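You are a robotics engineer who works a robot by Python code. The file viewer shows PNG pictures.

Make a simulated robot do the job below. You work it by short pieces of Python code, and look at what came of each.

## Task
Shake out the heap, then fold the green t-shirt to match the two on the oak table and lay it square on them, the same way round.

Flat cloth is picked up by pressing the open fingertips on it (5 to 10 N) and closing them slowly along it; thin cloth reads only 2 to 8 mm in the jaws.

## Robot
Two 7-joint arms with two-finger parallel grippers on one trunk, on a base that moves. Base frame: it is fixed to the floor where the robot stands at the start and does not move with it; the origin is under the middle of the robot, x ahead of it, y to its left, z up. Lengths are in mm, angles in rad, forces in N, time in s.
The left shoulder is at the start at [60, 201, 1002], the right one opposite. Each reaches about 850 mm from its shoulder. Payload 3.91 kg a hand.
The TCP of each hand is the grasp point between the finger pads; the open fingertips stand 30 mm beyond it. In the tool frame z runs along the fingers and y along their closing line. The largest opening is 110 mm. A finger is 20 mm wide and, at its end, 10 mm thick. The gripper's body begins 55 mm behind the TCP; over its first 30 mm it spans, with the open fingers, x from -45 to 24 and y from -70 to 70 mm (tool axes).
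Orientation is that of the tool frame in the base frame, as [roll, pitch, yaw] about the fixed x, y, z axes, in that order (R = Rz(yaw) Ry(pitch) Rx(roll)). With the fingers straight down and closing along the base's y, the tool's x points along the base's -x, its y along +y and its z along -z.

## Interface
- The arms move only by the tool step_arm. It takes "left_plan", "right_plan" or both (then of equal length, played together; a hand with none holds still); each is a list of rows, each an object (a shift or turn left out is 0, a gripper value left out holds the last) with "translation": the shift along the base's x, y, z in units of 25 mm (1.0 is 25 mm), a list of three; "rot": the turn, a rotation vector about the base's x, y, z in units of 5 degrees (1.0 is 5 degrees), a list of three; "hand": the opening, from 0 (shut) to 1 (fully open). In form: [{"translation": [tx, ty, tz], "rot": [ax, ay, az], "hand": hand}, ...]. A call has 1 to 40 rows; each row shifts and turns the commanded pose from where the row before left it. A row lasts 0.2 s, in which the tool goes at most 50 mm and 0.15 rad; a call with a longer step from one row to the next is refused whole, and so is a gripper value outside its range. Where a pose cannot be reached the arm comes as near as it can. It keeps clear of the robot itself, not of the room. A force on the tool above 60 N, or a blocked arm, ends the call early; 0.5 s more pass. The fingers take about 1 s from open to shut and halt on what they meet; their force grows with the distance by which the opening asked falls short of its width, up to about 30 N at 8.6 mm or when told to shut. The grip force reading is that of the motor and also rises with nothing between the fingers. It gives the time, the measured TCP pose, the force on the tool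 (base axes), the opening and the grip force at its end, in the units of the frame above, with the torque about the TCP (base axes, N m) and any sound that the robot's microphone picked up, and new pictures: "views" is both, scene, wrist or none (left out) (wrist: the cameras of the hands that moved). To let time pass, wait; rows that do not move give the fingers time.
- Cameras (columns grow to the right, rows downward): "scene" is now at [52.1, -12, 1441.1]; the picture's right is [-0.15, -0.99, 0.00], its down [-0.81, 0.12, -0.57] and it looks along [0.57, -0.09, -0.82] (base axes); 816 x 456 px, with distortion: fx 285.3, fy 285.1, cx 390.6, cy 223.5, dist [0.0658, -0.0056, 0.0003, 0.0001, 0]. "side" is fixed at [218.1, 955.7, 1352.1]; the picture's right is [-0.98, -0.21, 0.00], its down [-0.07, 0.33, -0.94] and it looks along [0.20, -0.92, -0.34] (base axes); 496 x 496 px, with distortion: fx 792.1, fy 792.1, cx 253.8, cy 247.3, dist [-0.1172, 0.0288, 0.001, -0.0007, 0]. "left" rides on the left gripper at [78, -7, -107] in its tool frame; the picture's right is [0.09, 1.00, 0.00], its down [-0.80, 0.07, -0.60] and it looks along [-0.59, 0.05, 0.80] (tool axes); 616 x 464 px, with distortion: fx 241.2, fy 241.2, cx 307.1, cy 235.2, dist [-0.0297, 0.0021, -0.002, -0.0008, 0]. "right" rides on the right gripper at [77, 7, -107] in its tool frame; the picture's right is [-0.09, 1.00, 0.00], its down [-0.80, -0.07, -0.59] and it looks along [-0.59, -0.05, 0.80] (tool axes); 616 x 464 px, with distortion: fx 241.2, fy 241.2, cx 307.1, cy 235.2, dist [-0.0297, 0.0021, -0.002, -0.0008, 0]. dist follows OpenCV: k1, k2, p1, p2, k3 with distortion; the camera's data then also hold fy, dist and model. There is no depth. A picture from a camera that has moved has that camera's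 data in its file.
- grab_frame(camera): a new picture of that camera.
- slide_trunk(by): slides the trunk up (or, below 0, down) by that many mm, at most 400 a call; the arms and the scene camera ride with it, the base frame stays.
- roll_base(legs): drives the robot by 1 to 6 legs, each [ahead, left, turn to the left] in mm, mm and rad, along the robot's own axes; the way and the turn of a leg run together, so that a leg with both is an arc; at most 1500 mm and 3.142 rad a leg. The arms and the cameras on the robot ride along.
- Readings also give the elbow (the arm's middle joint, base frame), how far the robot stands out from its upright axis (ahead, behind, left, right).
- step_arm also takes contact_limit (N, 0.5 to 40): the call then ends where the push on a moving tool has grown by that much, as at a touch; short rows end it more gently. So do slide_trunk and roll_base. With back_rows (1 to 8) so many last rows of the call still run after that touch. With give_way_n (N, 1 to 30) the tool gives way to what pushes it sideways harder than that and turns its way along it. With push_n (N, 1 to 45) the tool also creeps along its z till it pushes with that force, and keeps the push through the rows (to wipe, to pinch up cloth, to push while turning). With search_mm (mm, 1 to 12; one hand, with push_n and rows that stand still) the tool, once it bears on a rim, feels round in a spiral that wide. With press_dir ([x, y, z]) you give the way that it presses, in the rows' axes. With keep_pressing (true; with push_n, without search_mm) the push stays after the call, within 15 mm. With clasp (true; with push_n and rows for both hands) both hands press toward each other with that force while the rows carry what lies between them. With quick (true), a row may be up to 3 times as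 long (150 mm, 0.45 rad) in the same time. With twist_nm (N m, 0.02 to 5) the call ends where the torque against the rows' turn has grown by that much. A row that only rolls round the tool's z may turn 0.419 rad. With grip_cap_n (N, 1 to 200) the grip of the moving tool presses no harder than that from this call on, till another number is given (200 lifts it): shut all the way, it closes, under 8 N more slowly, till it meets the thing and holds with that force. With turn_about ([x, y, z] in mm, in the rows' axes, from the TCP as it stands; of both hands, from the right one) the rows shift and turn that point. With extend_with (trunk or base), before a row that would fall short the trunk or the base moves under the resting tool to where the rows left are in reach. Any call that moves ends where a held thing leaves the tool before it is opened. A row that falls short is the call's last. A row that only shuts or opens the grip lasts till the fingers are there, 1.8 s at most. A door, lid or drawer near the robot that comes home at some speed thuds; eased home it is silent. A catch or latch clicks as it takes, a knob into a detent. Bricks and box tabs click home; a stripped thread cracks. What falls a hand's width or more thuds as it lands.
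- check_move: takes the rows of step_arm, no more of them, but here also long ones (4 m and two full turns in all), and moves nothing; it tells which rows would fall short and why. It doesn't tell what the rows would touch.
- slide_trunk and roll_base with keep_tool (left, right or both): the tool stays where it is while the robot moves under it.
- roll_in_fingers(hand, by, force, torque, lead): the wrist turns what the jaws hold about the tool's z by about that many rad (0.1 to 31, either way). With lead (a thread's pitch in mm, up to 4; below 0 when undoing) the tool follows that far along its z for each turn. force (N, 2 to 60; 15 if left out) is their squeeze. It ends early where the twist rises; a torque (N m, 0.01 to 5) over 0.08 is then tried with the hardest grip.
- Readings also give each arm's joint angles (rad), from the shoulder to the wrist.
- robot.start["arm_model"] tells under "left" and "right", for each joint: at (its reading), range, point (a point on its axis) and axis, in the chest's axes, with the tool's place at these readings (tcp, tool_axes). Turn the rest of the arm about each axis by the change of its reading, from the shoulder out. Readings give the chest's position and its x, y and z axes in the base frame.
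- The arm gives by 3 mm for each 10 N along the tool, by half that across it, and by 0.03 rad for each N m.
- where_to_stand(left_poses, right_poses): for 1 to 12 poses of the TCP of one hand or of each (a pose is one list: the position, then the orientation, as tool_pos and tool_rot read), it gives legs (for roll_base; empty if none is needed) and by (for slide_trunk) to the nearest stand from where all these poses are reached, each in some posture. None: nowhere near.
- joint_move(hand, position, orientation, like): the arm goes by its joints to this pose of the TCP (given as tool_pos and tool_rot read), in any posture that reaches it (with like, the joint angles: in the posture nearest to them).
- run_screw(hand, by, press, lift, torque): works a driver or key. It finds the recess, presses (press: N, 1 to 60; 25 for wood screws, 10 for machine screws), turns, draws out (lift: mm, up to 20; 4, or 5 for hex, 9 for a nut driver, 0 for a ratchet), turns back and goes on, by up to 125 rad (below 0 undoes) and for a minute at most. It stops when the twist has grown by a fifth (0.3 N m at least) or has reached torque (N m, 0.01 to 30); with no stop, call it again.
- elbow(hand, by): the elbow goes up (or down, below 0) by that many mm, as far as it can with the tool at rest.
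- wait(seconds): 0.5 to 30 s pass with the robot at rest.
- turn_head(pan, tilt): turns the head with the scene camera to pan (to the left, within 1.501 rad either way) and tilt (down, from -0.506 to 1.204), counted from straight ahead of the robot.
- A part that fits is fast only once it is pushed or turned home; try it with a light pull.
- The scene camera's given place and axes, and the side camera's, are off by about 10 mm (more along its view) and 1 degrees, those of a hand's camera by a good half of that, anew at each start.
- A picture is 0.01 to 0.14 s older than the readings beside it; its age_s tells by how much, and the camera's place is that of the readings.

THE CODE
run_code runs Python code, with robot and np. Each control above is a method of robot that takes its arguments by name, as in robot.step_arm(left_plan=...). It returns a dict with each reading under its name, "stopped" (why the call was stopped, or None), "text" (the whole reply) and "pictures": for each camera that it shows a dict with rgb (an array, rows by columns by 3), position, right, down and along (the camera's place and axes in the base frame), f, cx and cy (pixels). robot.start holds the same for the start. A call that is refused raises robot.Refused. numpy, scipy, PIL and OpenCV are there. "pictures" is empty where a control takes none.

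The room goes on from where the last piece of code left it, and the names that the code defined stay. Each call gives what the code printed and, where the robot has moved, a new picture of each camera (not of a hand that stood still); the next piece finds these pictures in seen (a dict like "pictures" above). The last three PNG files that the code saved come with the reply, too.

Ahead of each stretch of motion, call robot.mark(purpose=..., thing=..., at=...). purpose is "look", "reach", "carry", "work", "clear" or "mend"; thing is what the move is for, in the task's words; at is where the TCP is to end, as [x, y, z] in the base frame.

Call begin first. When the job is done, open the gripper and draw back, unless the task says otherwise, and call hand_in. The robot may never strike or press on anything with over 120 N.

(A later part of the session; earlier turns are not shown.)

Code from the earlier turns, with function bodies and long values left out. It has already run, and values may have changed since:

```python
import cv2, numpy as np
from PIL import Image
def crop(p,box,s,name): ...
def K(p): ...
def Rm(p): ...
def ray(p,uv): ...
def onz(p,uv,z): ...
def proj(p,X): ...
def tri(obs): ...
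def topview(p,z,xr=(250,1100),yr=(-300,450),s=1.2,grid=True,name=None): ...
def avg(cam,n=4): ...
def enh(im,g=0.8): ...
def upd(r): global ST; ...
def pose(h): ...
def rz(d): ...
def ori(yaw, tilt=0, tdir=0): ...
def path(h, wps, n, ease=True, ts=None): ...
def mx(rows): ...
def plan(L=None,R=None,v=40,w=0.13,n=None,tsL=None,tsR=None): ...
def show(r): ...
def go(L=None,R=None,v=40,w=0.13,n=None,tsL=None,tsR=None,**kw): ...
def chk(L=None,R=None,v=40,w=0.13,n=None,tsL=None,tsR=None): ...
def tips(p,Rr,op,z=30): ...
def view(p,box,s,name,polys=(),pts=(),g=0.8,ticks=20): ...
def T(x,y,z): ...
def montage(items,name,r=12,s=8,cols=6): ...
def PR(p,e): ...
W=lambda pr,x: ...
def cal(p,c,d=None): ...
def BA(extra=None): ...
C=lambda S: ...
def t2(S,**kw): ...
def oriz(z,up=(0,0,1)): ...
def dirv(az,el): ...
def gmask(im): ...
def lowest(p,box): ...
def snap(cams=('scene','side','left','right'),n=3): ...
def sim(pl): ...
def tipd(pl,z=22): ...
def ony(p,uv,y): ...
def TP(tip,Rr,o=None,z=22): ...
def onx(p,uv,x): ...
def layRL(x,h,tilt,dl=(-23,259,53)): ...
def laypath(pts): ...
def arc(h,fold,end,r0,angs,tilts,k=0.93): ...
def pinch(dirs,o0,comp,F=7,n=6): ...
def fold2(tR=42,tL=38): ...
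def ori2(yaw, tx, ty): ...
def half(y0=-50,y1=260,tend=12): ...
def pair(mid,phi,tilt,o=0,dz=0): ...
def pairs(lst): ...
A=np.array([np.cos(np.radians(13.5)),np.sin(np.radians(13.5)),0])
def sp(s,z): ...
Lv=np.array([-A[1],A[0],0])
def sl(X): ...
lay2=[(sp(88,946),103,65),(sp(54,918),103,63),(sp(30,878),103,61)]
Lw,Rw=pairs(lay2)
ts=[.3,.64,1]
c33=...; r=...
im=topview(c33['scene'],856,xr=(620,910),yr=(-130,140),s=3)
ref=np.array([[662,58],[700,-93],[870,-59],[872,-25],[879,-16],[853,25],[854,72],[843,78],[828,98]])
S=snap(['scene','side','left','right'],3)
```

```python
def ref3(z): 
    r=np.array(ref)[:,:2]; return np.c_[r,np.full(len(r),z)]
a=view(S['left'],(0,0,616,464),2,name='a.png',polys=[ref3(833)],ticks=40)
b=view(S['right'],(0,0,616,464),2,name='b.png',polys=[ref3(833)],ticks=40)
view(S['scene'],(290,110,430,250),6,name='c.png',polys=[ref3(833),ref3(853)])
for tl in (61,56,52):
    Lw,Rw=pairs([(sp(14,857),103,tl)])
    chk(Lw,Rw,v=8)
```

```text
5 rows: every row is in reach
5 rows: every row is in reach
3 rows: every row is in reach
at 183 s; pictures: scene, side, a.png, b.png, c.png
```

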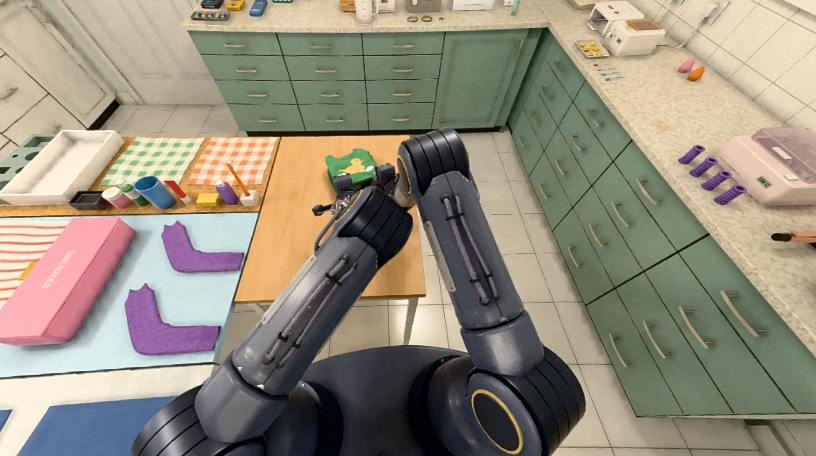

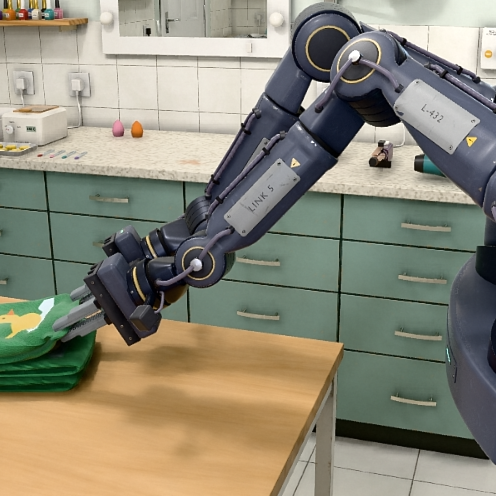

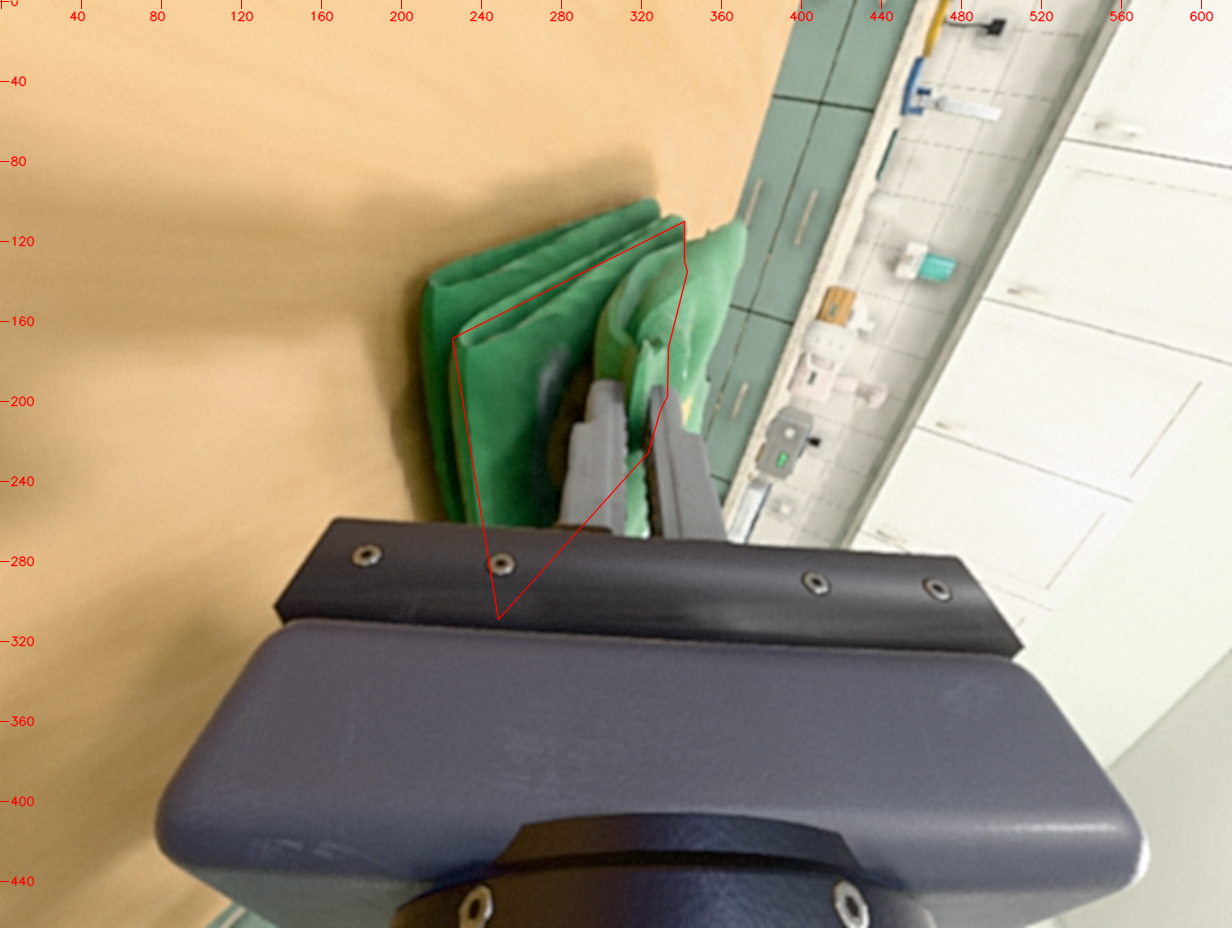

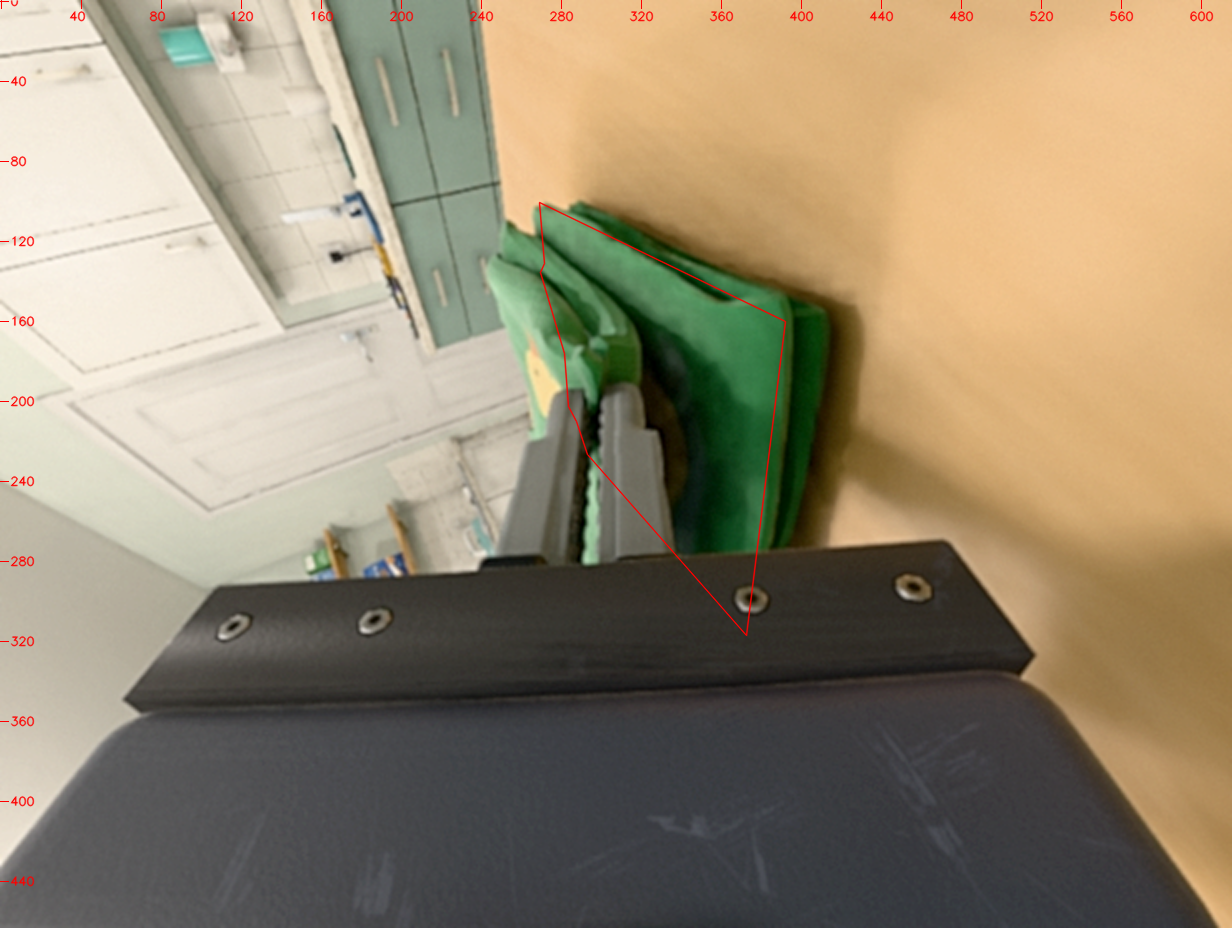

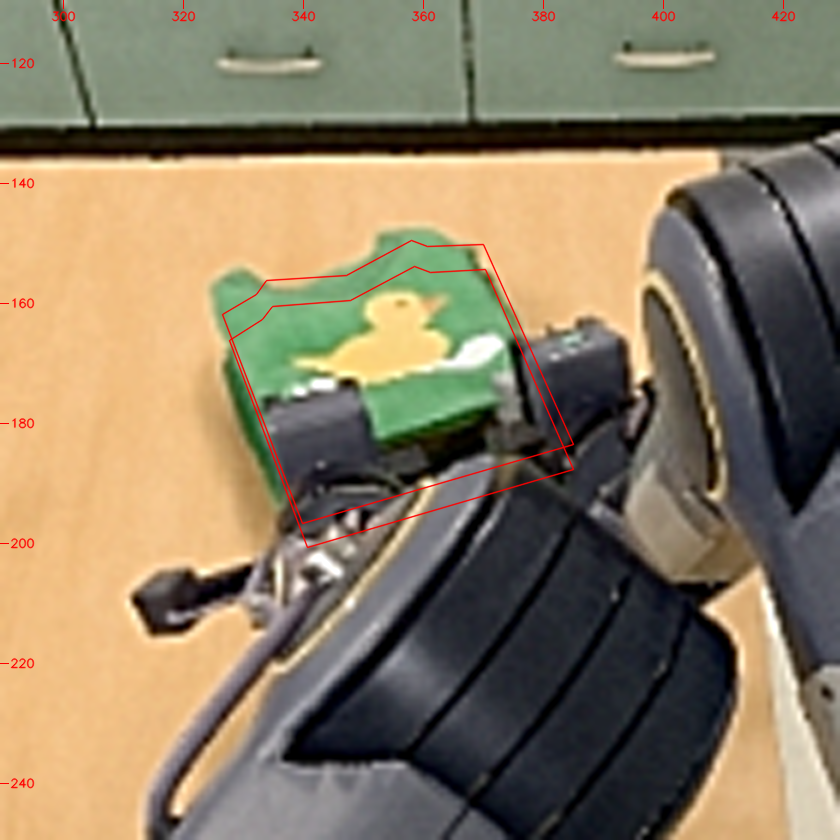

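```python
mid=sp(14,859)-2*Lv
Lw,Rw=pairs([(sp(20,873)-1.5*Lv,102.7,59),(mid,102.5,56)])
r=chk(Lw,Rw,v=6)
robot.mark(purpose='carry',thing='green t-shirt',at=[float(x) for x in Lw[-1][0]])
r=go(Lw,Rw,v=6)
S=snap(['scene','side','left','right'],3)
a=view(S['left'],(160,60,420,320),3,name=None,polys=[ref3(833)],ticks=40)
b=view(S['right'],(200,60,460,320),3,name=None,polys=[ref3(833)],ticks=40)
Image.fromarray(np.hstack([a,b])).save('a.png')
view(S['side'],(0,230,220,420),4,name='b.png',polys=[ref3(833)])
view(S['scene'],(290,110,430,250),6,name='c.png',polys=[ref3(853)])
```

```text
6 rows: every row is in reach
t 185.0 stopped None
left [657.0, 32.7, 875.7] [2.163, 0.044, 1.717] F [0.0, -0.1, 0.7] open 6.7 grip 24.9 q [-0.848, 1.484, -0.831, 1.48, 0.668, -0.265, -1.326] elb [282.0, -26.0, 1225.0]
right [681.9, -75.4, 876.1] [-2.169, 0.049, -1.278] F [0.3, 0.7, -0.4] open 4.6 grip 28.1 q [-0.365, 1.218, -0.461, 1.485, -0.384, -0.469, -1.176] elb [356.0, -135.0, 1259.0]
at 185 s; pictures: scene, right, left, side, a.png, b.png, c.png
```

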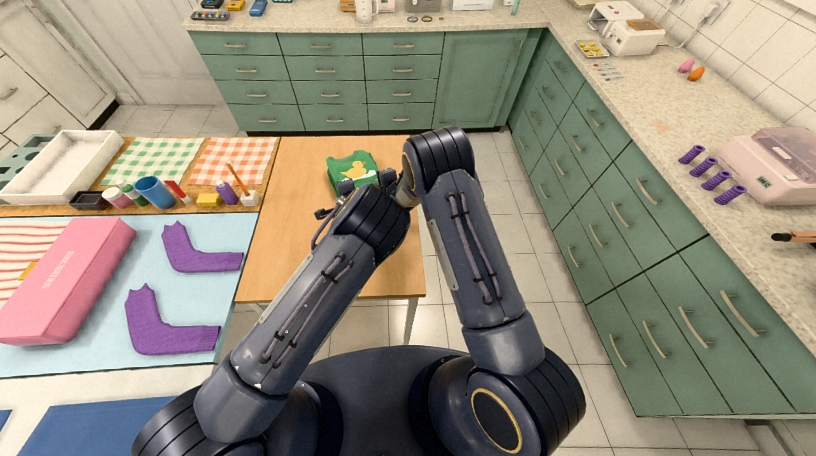

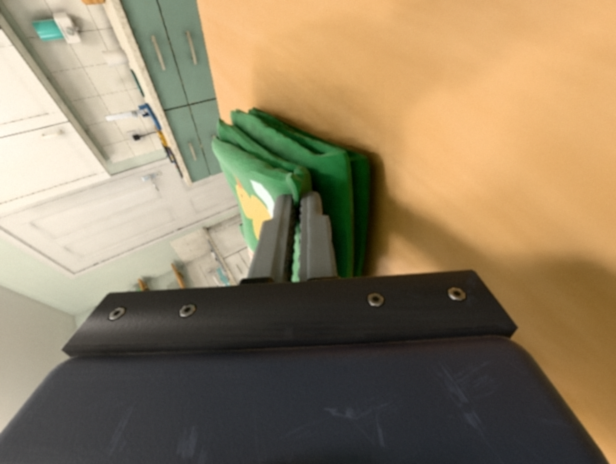

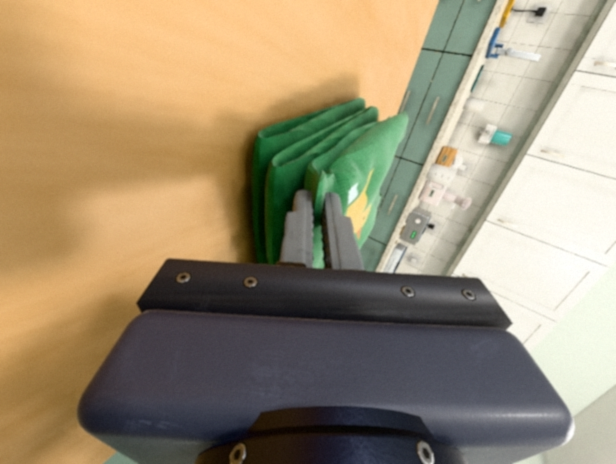

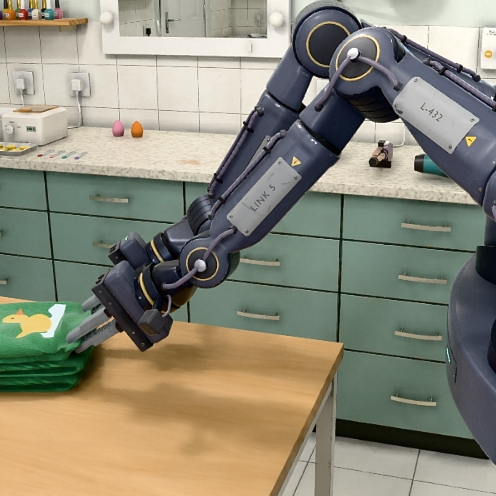

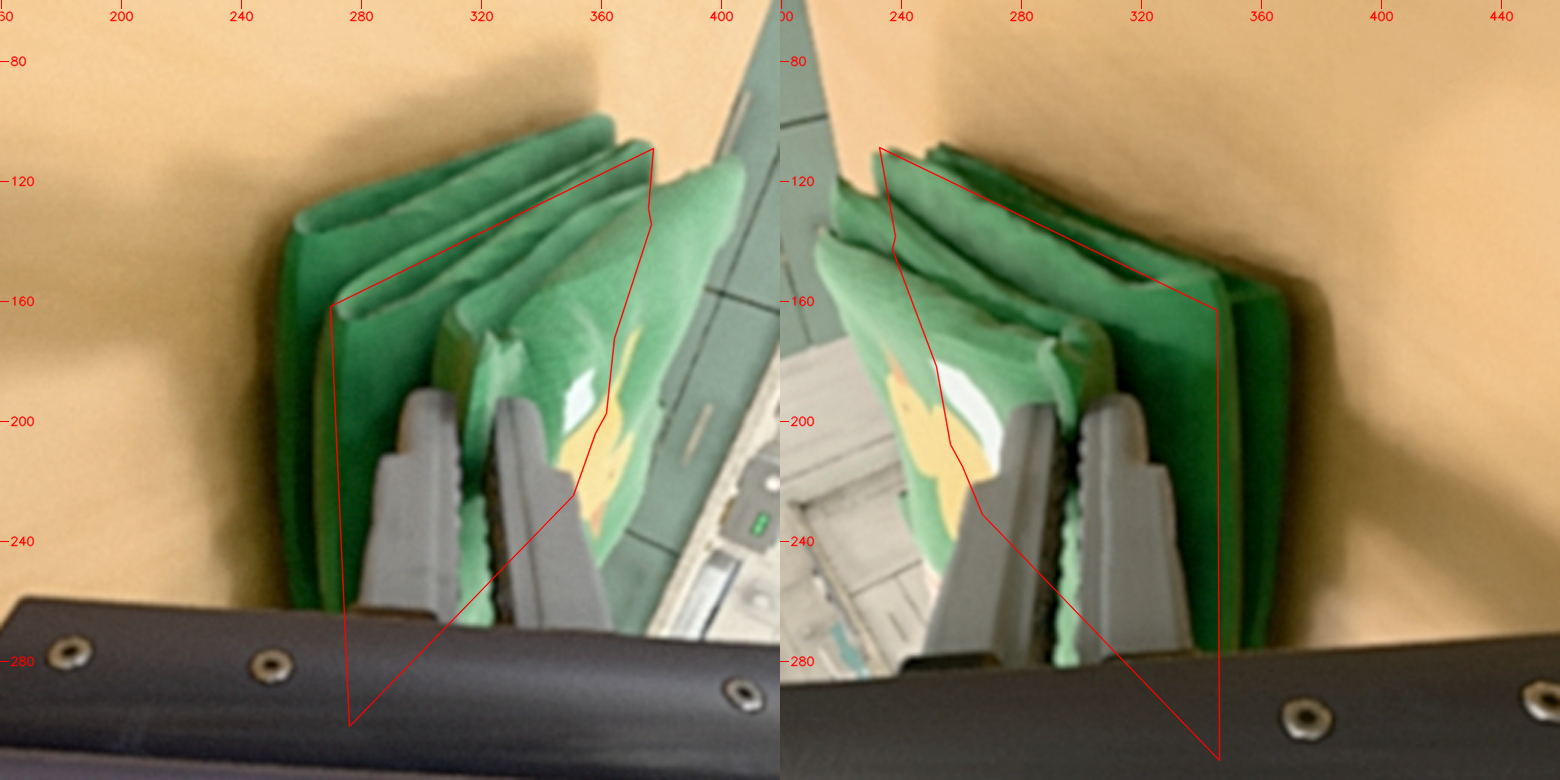

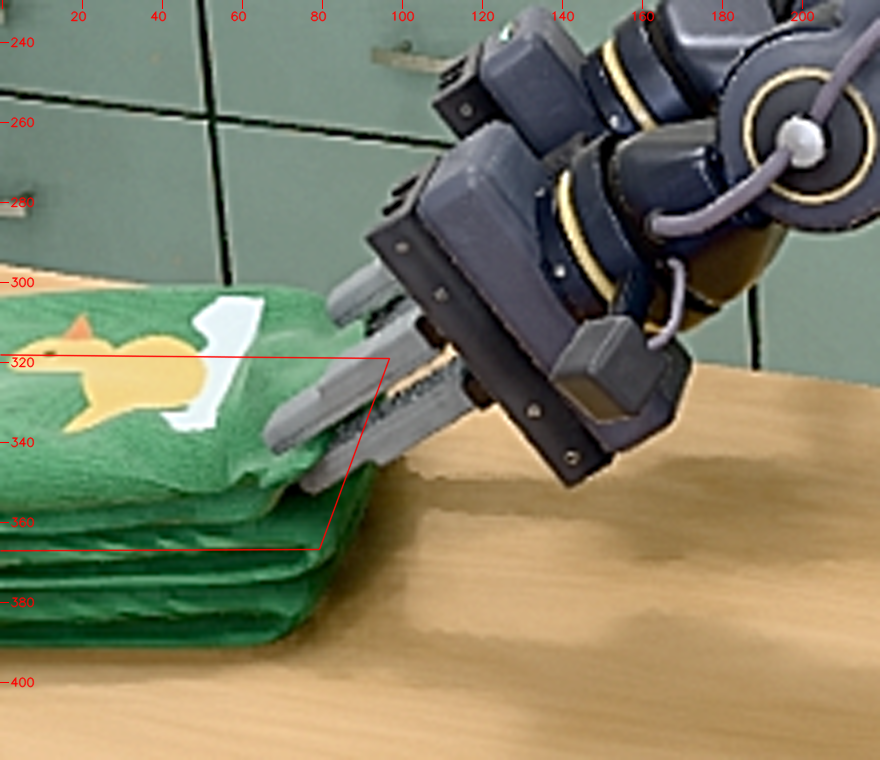

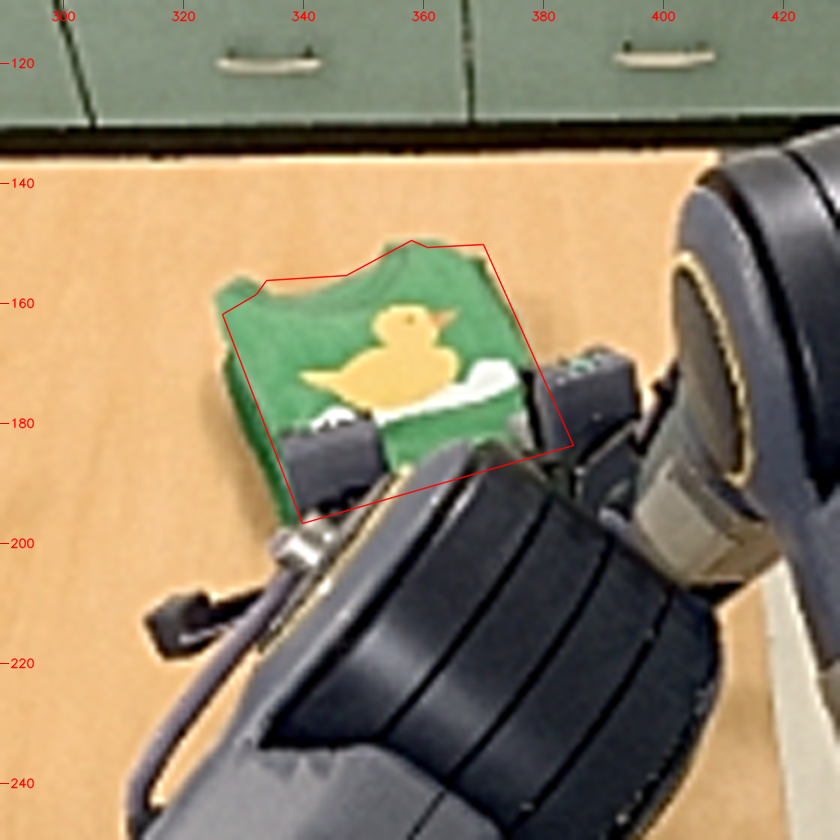

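```python
def rep(name,**kw):
    r=t2(S,**kw)
    X=r[0] if isinstance(r,tuple) else r
    print(name,np.round(sl(X),1), r[1:] if isinstance(r,tuple) else '')
rep('eye',scene=(290+410/6-.5,110+319/6-.5),side=(50/4-.5,230+353/4-.5))
rep('tail',scene=(290+300/6-.5,110+377/6-.5),side=(62/4-.5,230+432/4-.5))
rep('beak',scene=(290+459/6-.5,110+311/6-.5),side=(82/4-.5,230+314/4-.5))
rep('nearL',left=(160+445/3-.5,60+320/3-.5),side=(272/4-.5,230+508/4-.5))
for z in (845,850,855):
    print(z,'L corner',np.round(sl(onz(S['left'],(160+445/3,60+315/3),z)),0),'R corner',np.round(sl(onz(S['right'],(200+(1100-780)/3,60+330/3),z)),0))
    print(z,'L far',np.round(sl(onz(S['left'],(160+740/3,60+160/3),z+10)),0),'R far',np.round(sl(onz(S['right'],(200+(838-780)/3,60+180/3),z)),0))
rep('farLtip',scene=(290+218/6,110+290/6),left=(160+740/3,60+162/3))
im=topview(S['scene'],858,(620,930),(-140,160),3,grid=False)
pp=np.array(ref)[:,:2]
cv2.polylines(im,[np.c_[(160-pp[:,1])*3,(930-pp[:,0])*3].astype(np.int32)],True,(255,0,0),1,cv2.LINE_AA)
Image.fromarray(im).save('a.png')
```

```text
eye [116 -21 863] ([1.3, 1.3],)
tail [ 92  51 865] ([0.7, 0.7],)
beak [111 -49 866] ([0.6, 0.6],)
nearL [ 16  74 849] ([1.5, 1.5],)
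845 L corner [ 25  70 845] R corner [ 25 -71 845]
845 L far [211  70 855] R far [194 -74 845]
850 L corner [ 17  74 850] R corner [ 17 -75 850]
850 L far [190  75 860] R far [175 -78 850]
855 L corner [  9  79 855] R corner [  9 -80 855]
855 L far [168  81 865] R far [155 -82 855]
farLtip [179  76 862] ([1.5, 1.5],)
at 185 s; pictures: a.png
```

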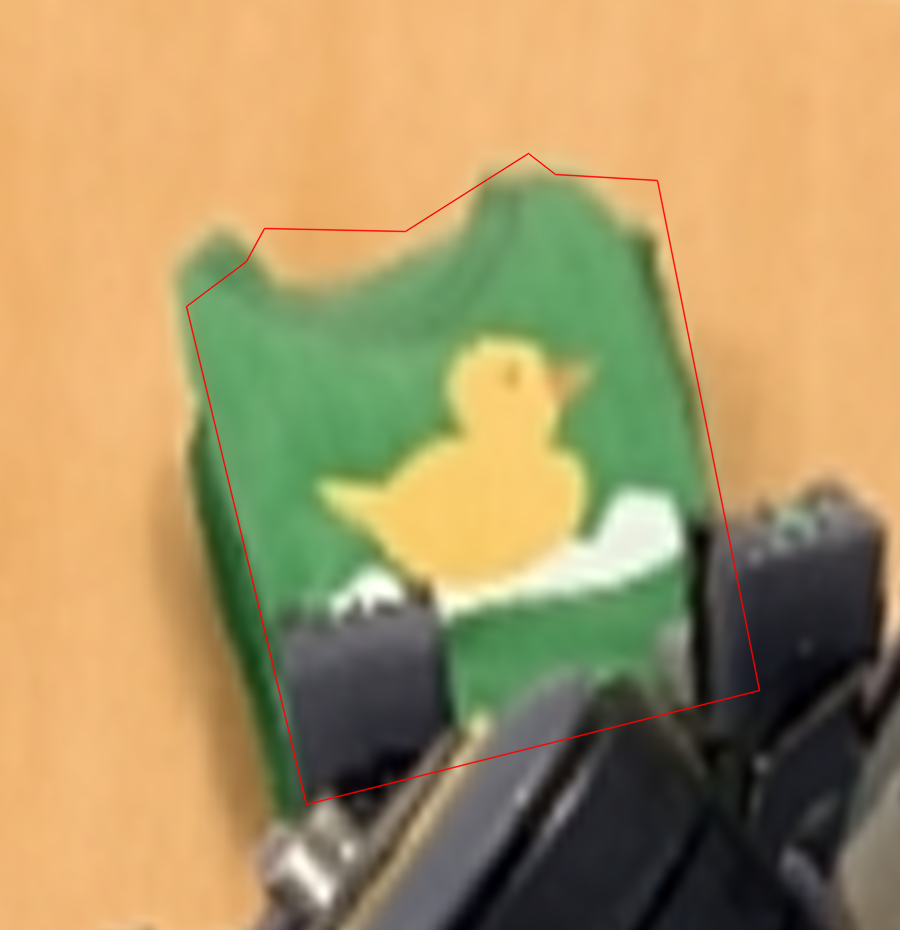

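```python
m0=sp(8,857)-3*Lv
Lw,Rw=pairs([(m0,102.5,56)])
robot.mark(purpose='carry',thing='green t-shirt',at=[float(x) for x in Lw[-1][0]])
Lr,Rr_=pairs([(m0+[0,0,1],102.5,56,28),(m0+[0,0,2],102.5,56,30),(m0-14*A+[0,0,4],102.5,55,36),(m0-42*A+[0,0,16],102.5,52,46)])
chk(Lw+Lr,Rw+Rr_,n=12)
r=go(Lw,Rw,n=2)
robot.mark(purpose='clear',thing='green t-shirt',at=[float(x) for x in Lr[-1][0]])
pl=plan(Lr,Rr_,n=10,tsL=[0.2,0.5,0.7,1.0],tsR=[0.2,0.5,0.7,1.0])
for a,b in zip(pl['left_plan'],pl['right_plan']): print(np.round(np.array(a['translation'])*25,1),round(a['hand']*110),round(b['hand']*110))
```

```text
12 rows: every row is in reach
t 185.8 stopped None
left [652.3, 31.5, 874.0] [2.164, 0.052, 1.717] F [-0.1, -0.2, 0.5] open 6.7 grip 24.9 q [-0.85, 1.478, -0.817, 1.497, 0.661, -0.281, -1.319] elb [282.0, -25.0, 1227.0]
right [676.3, -77.8, 873.2] [-2.161, 0.047, -1.278] F [0.6, 0.8, 0.2] open 4.6 grip 28.1 q [-0.37, 1.222, -0.473, 1.51, -0.368, -0.506, -1.187] elb [356.0, -133.0, 1259.0]
[-0.  -0.2  0.1] 28 28
[-0.  -0.3  0.3] 28 28
[-0.  -0.2  0.4] 30 30
[0.  0.  0.4] 30 30
[0.  0.  0.6] 30 30
[-8.5 -2.   1.5] 36 36
[-11.6  -2.8   3.3] 46 46
[-9.3 -2.2  4.7] 46 46
[-6.7 -1.6  4. ] 46 46
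[-3.5 -0.9  2.2] 46 46
at 186 s; pictures: scene, right, left, side
```

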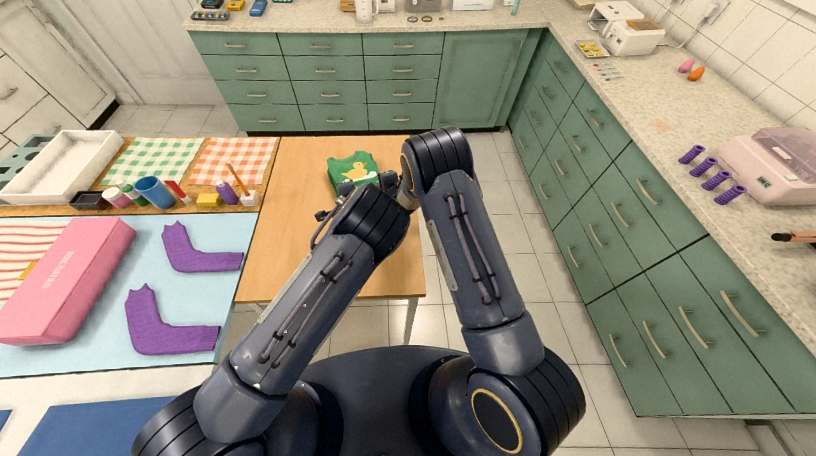

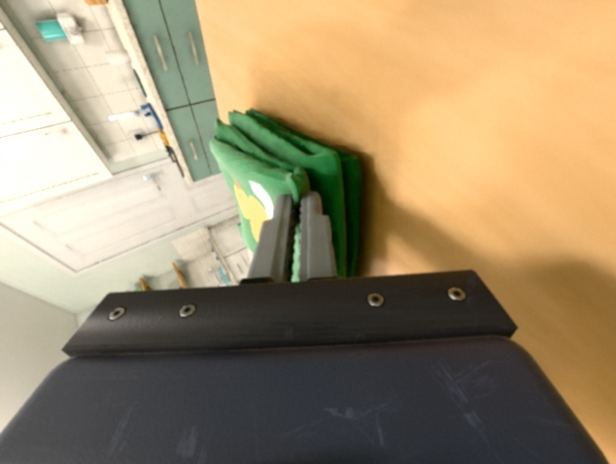

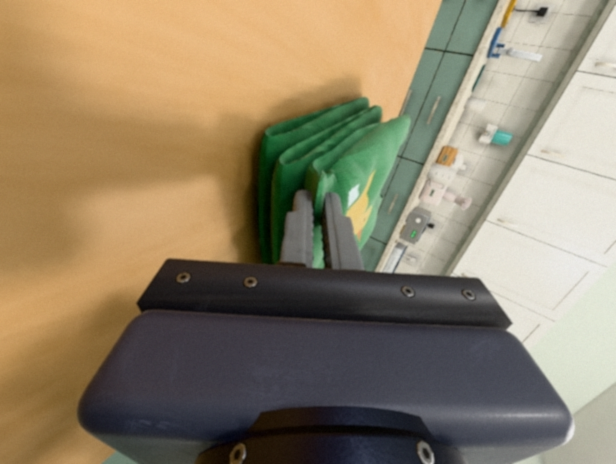

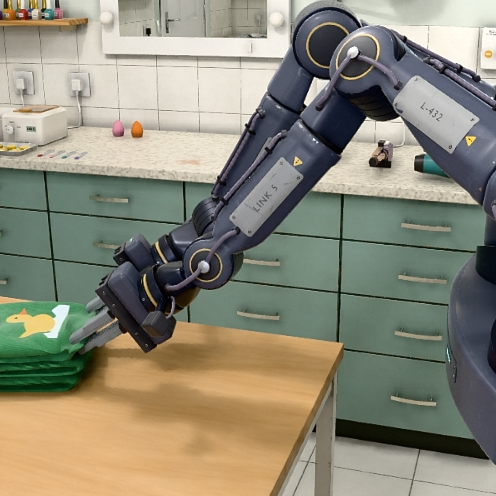

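```python
S=snap(['scene','side','left','right'],3)
a=view(S['left'],(160,60,420,320),3,name=None,polys=[ref3(833)],ticks=40)
b=view(S['right'],(200,60,460,320),3,name=None,polys=[ref3(833)],ticks=40)
Image.fromarray(np.hstack([a,b])).save('a.png')
view(S['side'],(0,230,220,420),4,name='b.png',polys=[ref3(833)])
view(S['scene'],(290,110,430,250),6,name='c.png',polys=[ref3(856)])
def spread(mid,phi,tilt,o,d):
    L_,R_=pair(mid,phi,tilt,o); e=np.array([np.cos(np.radians(phi)),np.sin(np.radians(phi)),0])
    return (L_[0]+d*e,L_[1],o),(R_[0]-d*e,R_[1],o)
for d,tl,ph in ((70,30,97),(110,25,95),(130,20,92)):
    e1=spread(m0-85*A+[0,0,60],101,44,70,20)
    e2=spread(m0-130*A+[0,0,120],ph,tl,110,d)
    print(np.round(e2[0][0]),np.round(e2[1][0]))
    chk(Lr+[e1[0],e2[0]],Rr_+[e1[1],e2[1]],n=18,tsL=[.04,.15,.24,.4,.66,1],tsR=[.04,.15,.24,.4,.66,1])
```

```text
[ 532.   74. 1003.] [ 563. -175. 1003.]
18 rows: every row is in reach
[ 535.  115. 1004.] [ 564. -214. 1004.]
18 rows: every row is in reach
[ 545.  137. 1005.] [ 558. -234. 1005.]
18 rows: every row is in reach
at 186 s; pictures: scene, side, a.png, b.png, c.png
```

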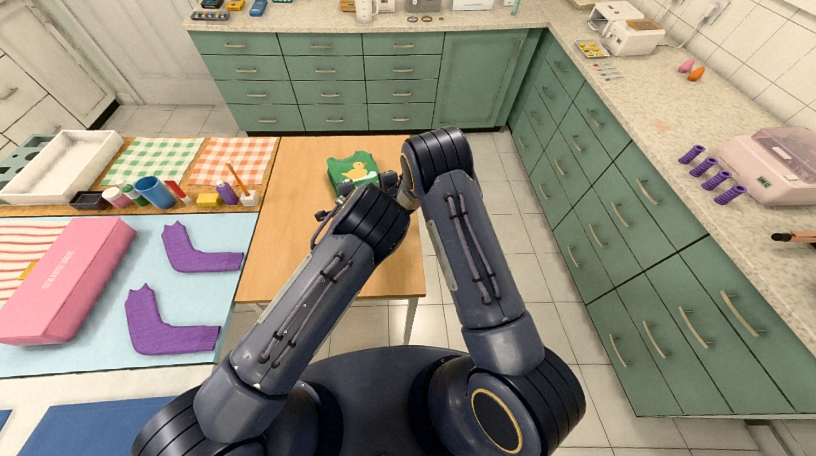

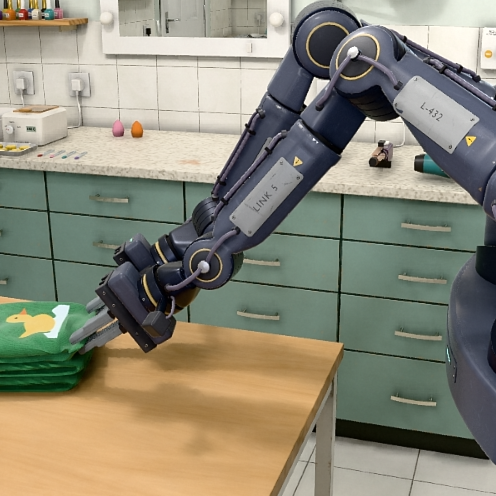

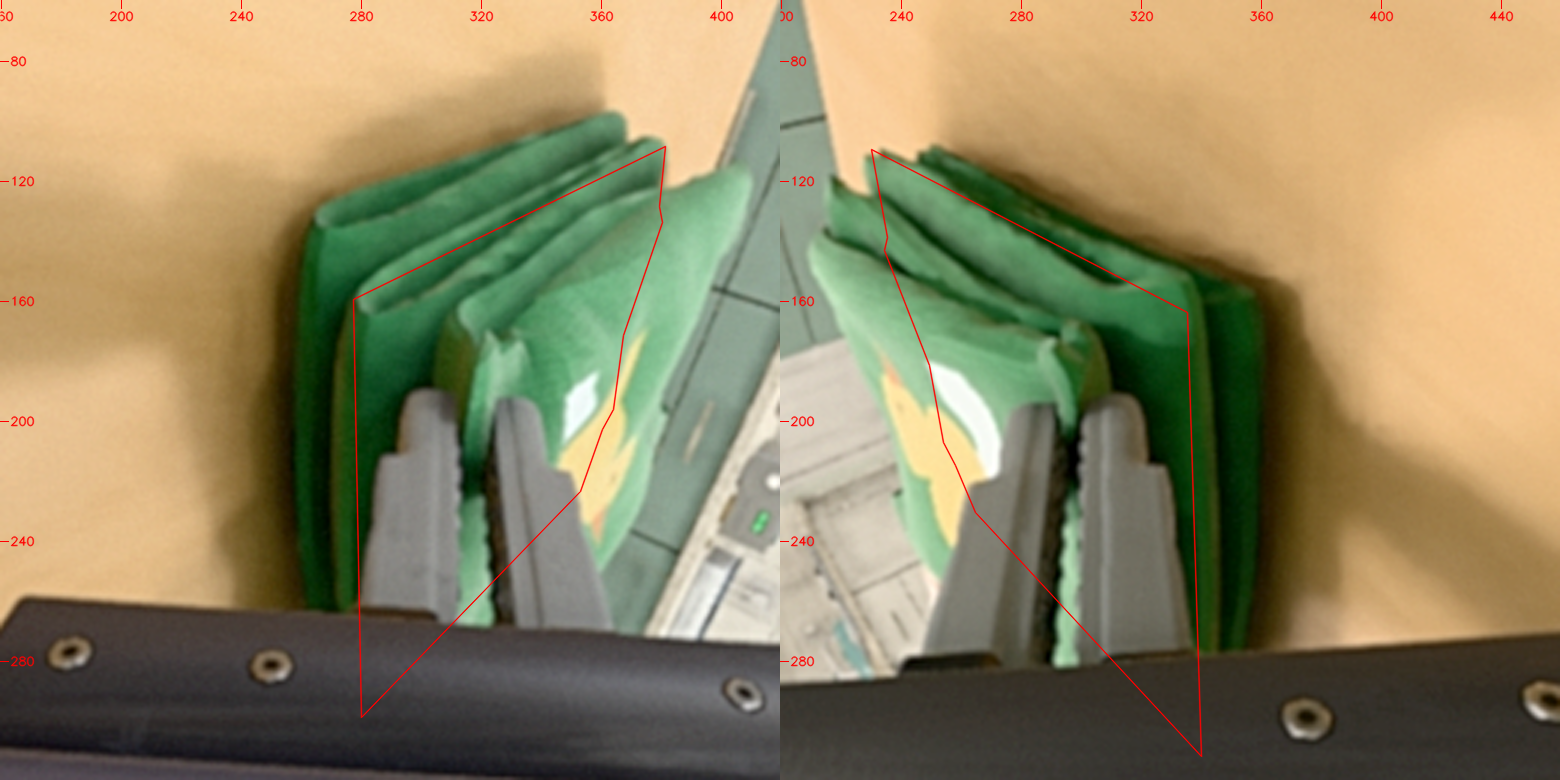

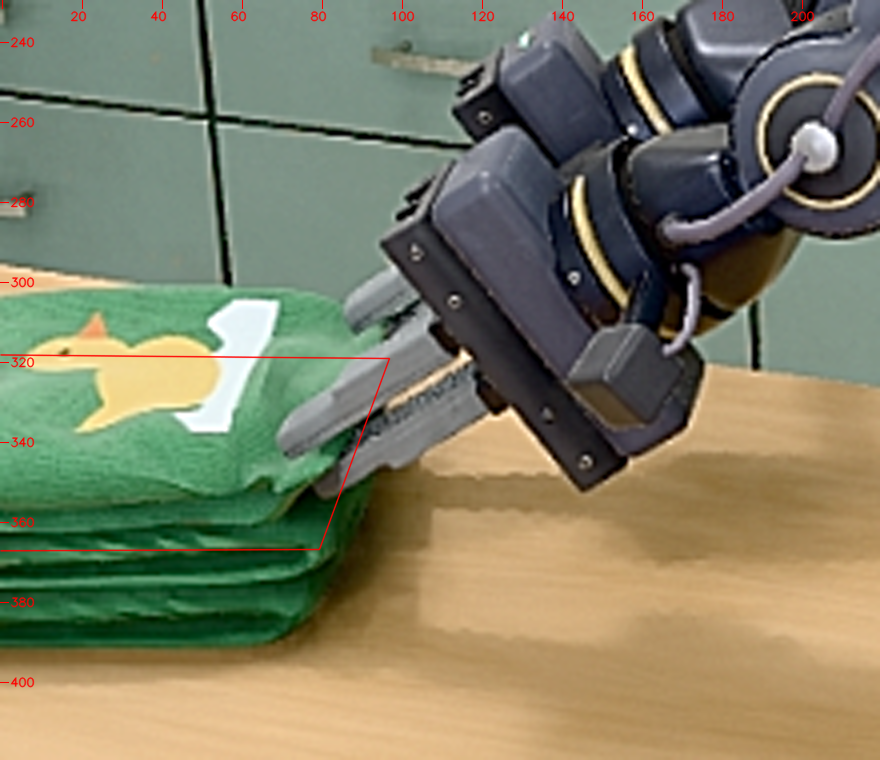

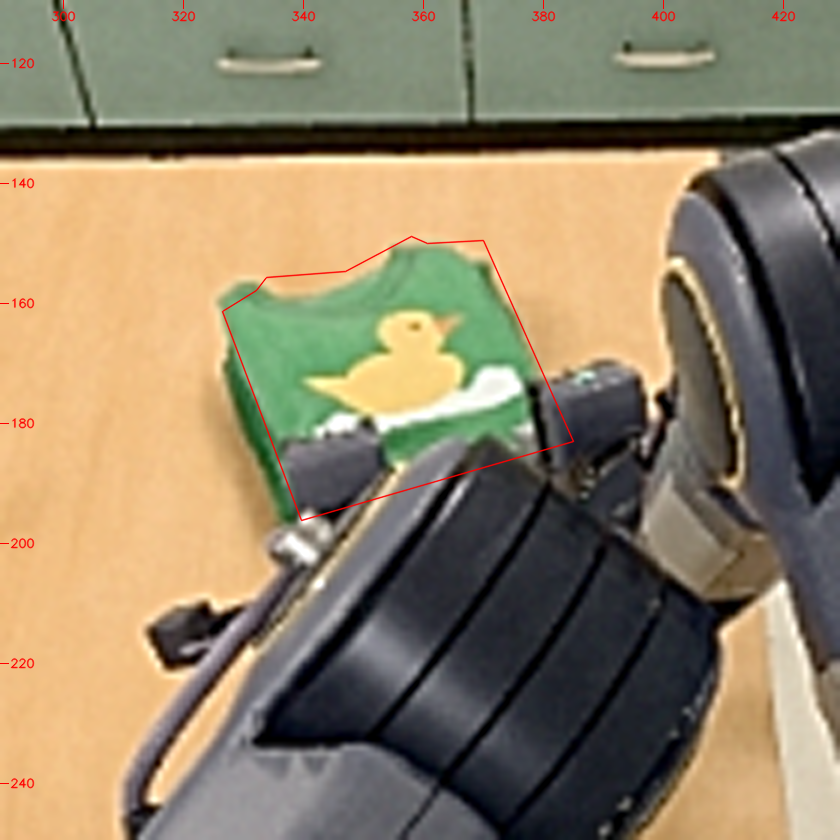

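```python
robot.mark(purpose='clear',thing='green t-shirt',at=[float(x) for x in Lr[-1][0]])
r=go(Lr,Rr_,n=10,tsL=[0.2,0.5,0.7,1.0],tsR=[0.2,0.5,0.7,1.0])
S=snap(['scene','side','left','right'],3)
a=view(S['left'],(160,60,420,320),3,name=None,polys=[ref3(833)],ticks=40)
b=view(S['right'],(200,60,460,320),3,name=None,polys=[ref3(833)],ticks=40)
Image.fromarray(np.hstack([a,b])).save('a.png')
view(S['side'],(0,230,220,420),4,name='b.png',polys=[ref3(833)])
view(S['scene'],(290,110,430,250),6,name='c.png',polys=[ref3(856)])
```

```text
t 189.9 stopped None
left [613.9, 20.8, 891.8] [2.231, 0.056, 1.721] F [-0.2, 0.1, 0.4] open 45.6 grip 0.1 q [-0.939, 1.389, -0.805, 1.627, 0.653, -0.236, -1.312] elb [256.0, -30.0, 1261.0]
right [637.0, -87.4, 891.7] [-2.229, 0.056, -1.288] F [0.1, 0.2, -0.3] open 45.6 grip 0.1 q [-0.41, 1.105, -0.478, 1.676, -0.389, -0.476, -1.185] elb [337.0, -141.0, 1295.0]
at 190 s; pictures: scene, right, left, side, a.png, b.png, c.png
```

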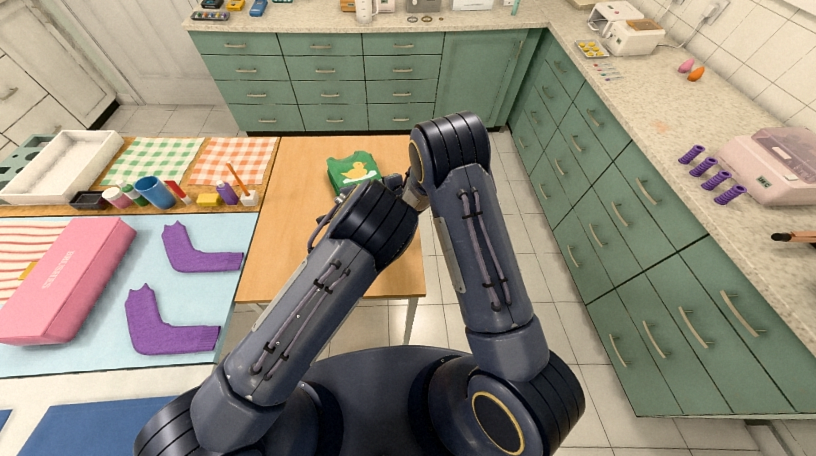

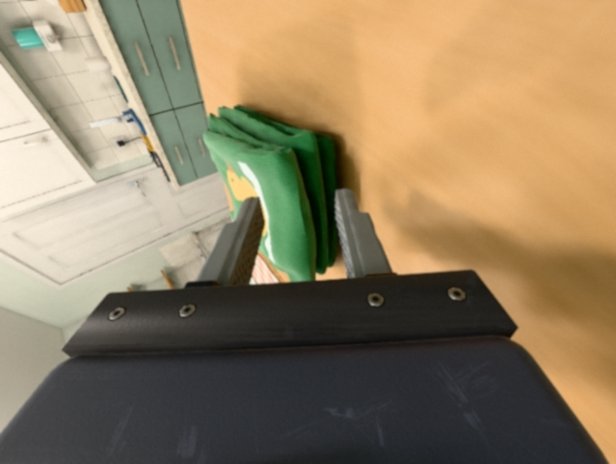

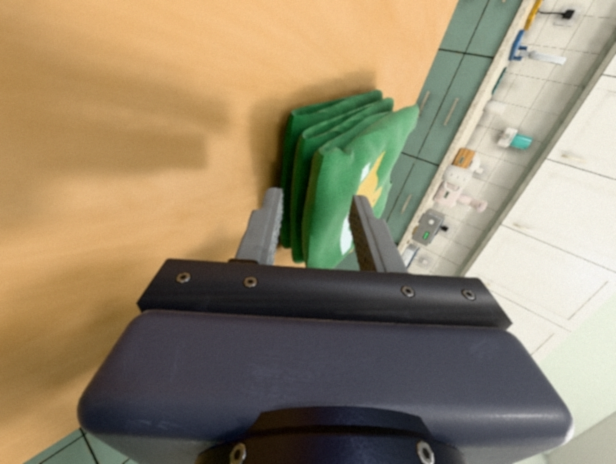

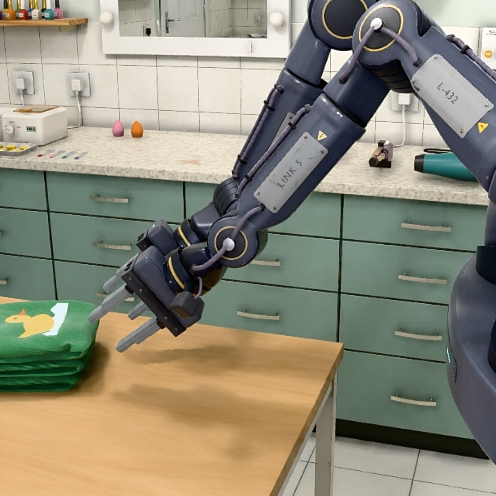

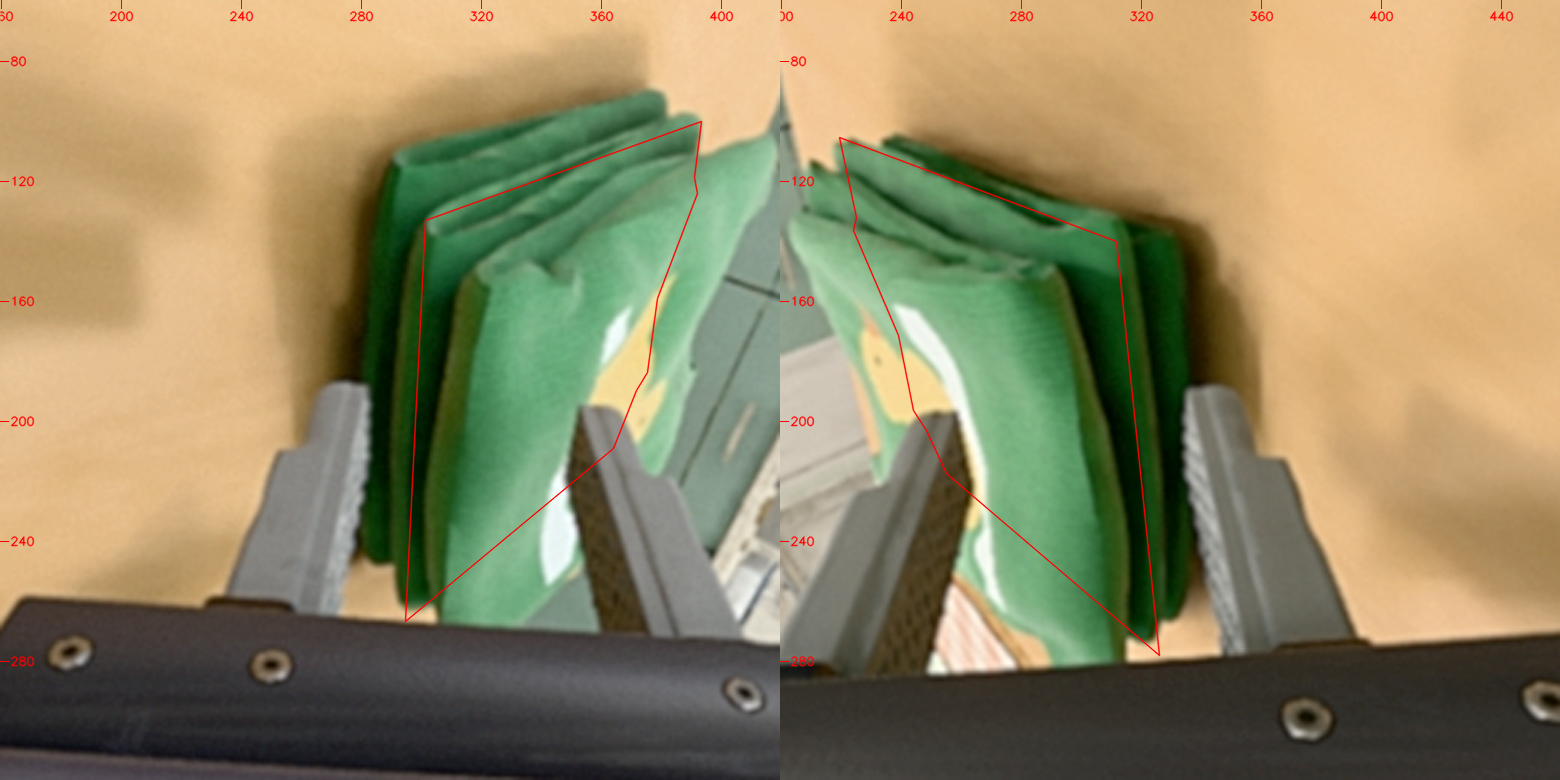

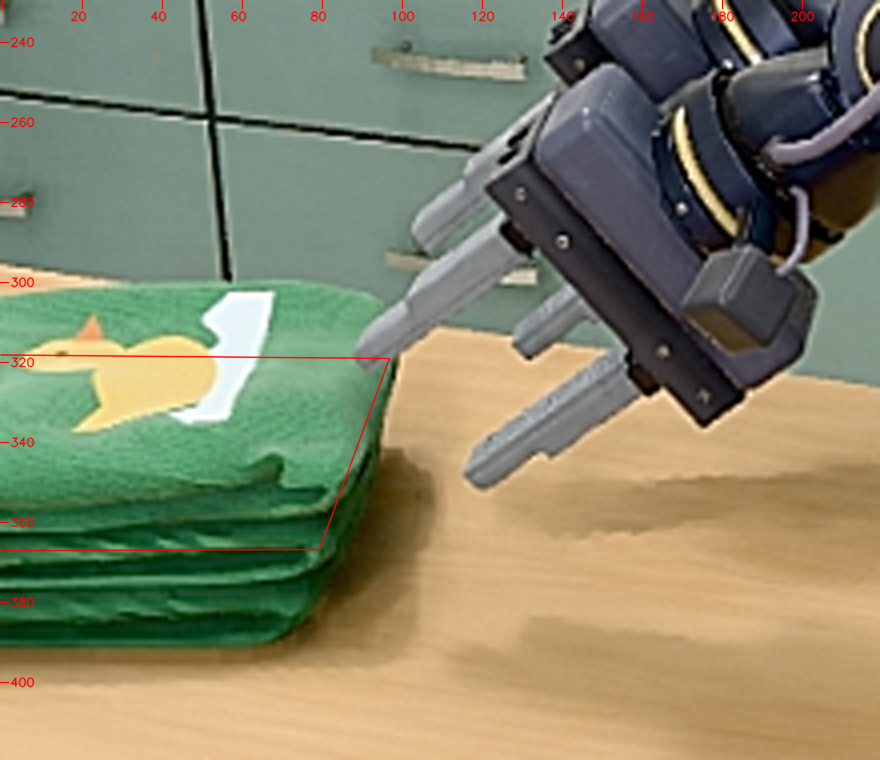

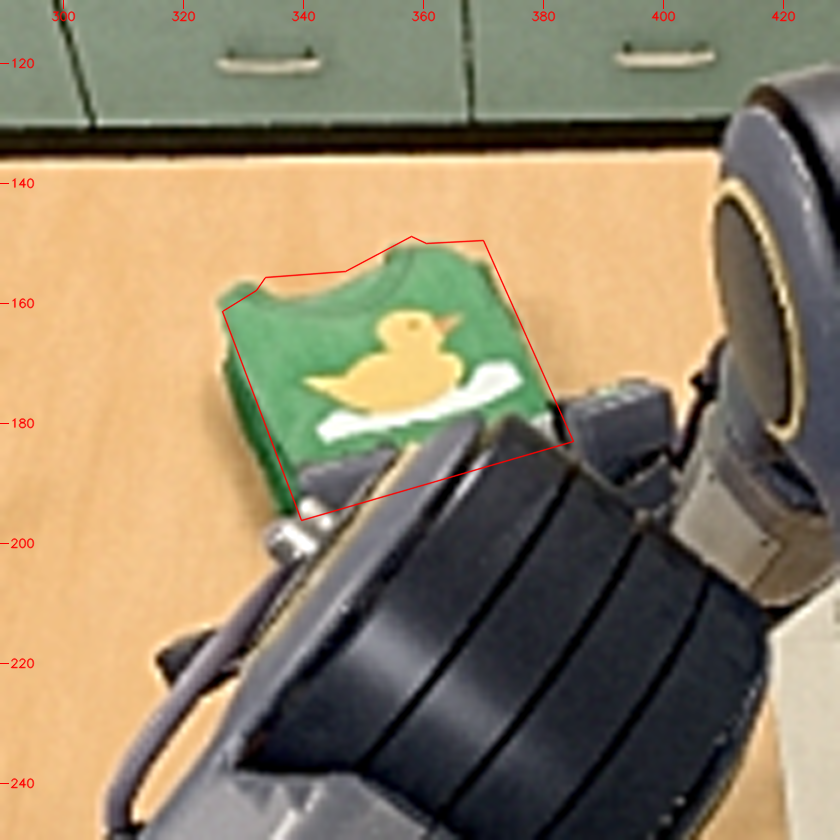

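```python
sc=lambda u,v:(290+u/6-.5,110+v/6-.5)
sd=lambda u,v:(u/4-.5,230+v/4-.5)
lf=lambda u,v:(160+u/3-.5,60+v/3-.5)
rt=lambda u,v:(200+(u-780)/3-.5,60+v/3-.5)
rep('eye',scene=sc(414,325),side=sd(61,353),right=rt(877,360))
rep('tail',scene=sc(303,382),side=sd(73,431),left=lf(676,274))
rep('beak',scene=sc(461,316),side=sd(94,314))
rep('whiteR near',scene=sc(523,381),side=sd(274,293))
rep('whiteL near',scene=sc(324,441),side=sd(227,419))
rep('near L corner',side=sd(325,500),left=lf(474,277))
rep('near R corner',side=sd(385,312),right=rt(1052,270))
rep('ref near L corner',side=sd(322,552),left=lf(422,226))
rep('far L tip',scene=sc(219,297),left=lf(772,140))
view(S['left'],(260,70,450,290),5,name='a.png',ticks=20,g=0.7)
view(S['right'],(180,80,370,300),5,name='b.png',ticks=20,g=0.7)
view(S['side'],(0,280,120,400),8,name='c.png',ticks=20,g=0.7)
```

```text
eye [112 -22 864] ([0.3, 2.1, 2.1],)
tail [ 88  50 867] ([0.6, 1.8, 2.1],)
beak [106 -49 866] ([0.8, 0.8],)
whiteR near [ 42 -64 868] ([1.5, 1.5],)
whiteL near [ 34  52 871] ([1.3, 1.3],)
near L corner [ -1  69 849] ([1.4, 1.4],)
near R corner [  2 -78 852] ([0.1, 0.1],)
ref near L corner [  0  76 832] ([0.6, 0.6],)
far L tip [177  76 861] ([0.4, 0.4],)
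at 190 s; pictures: a.png, b.png, c.png
```

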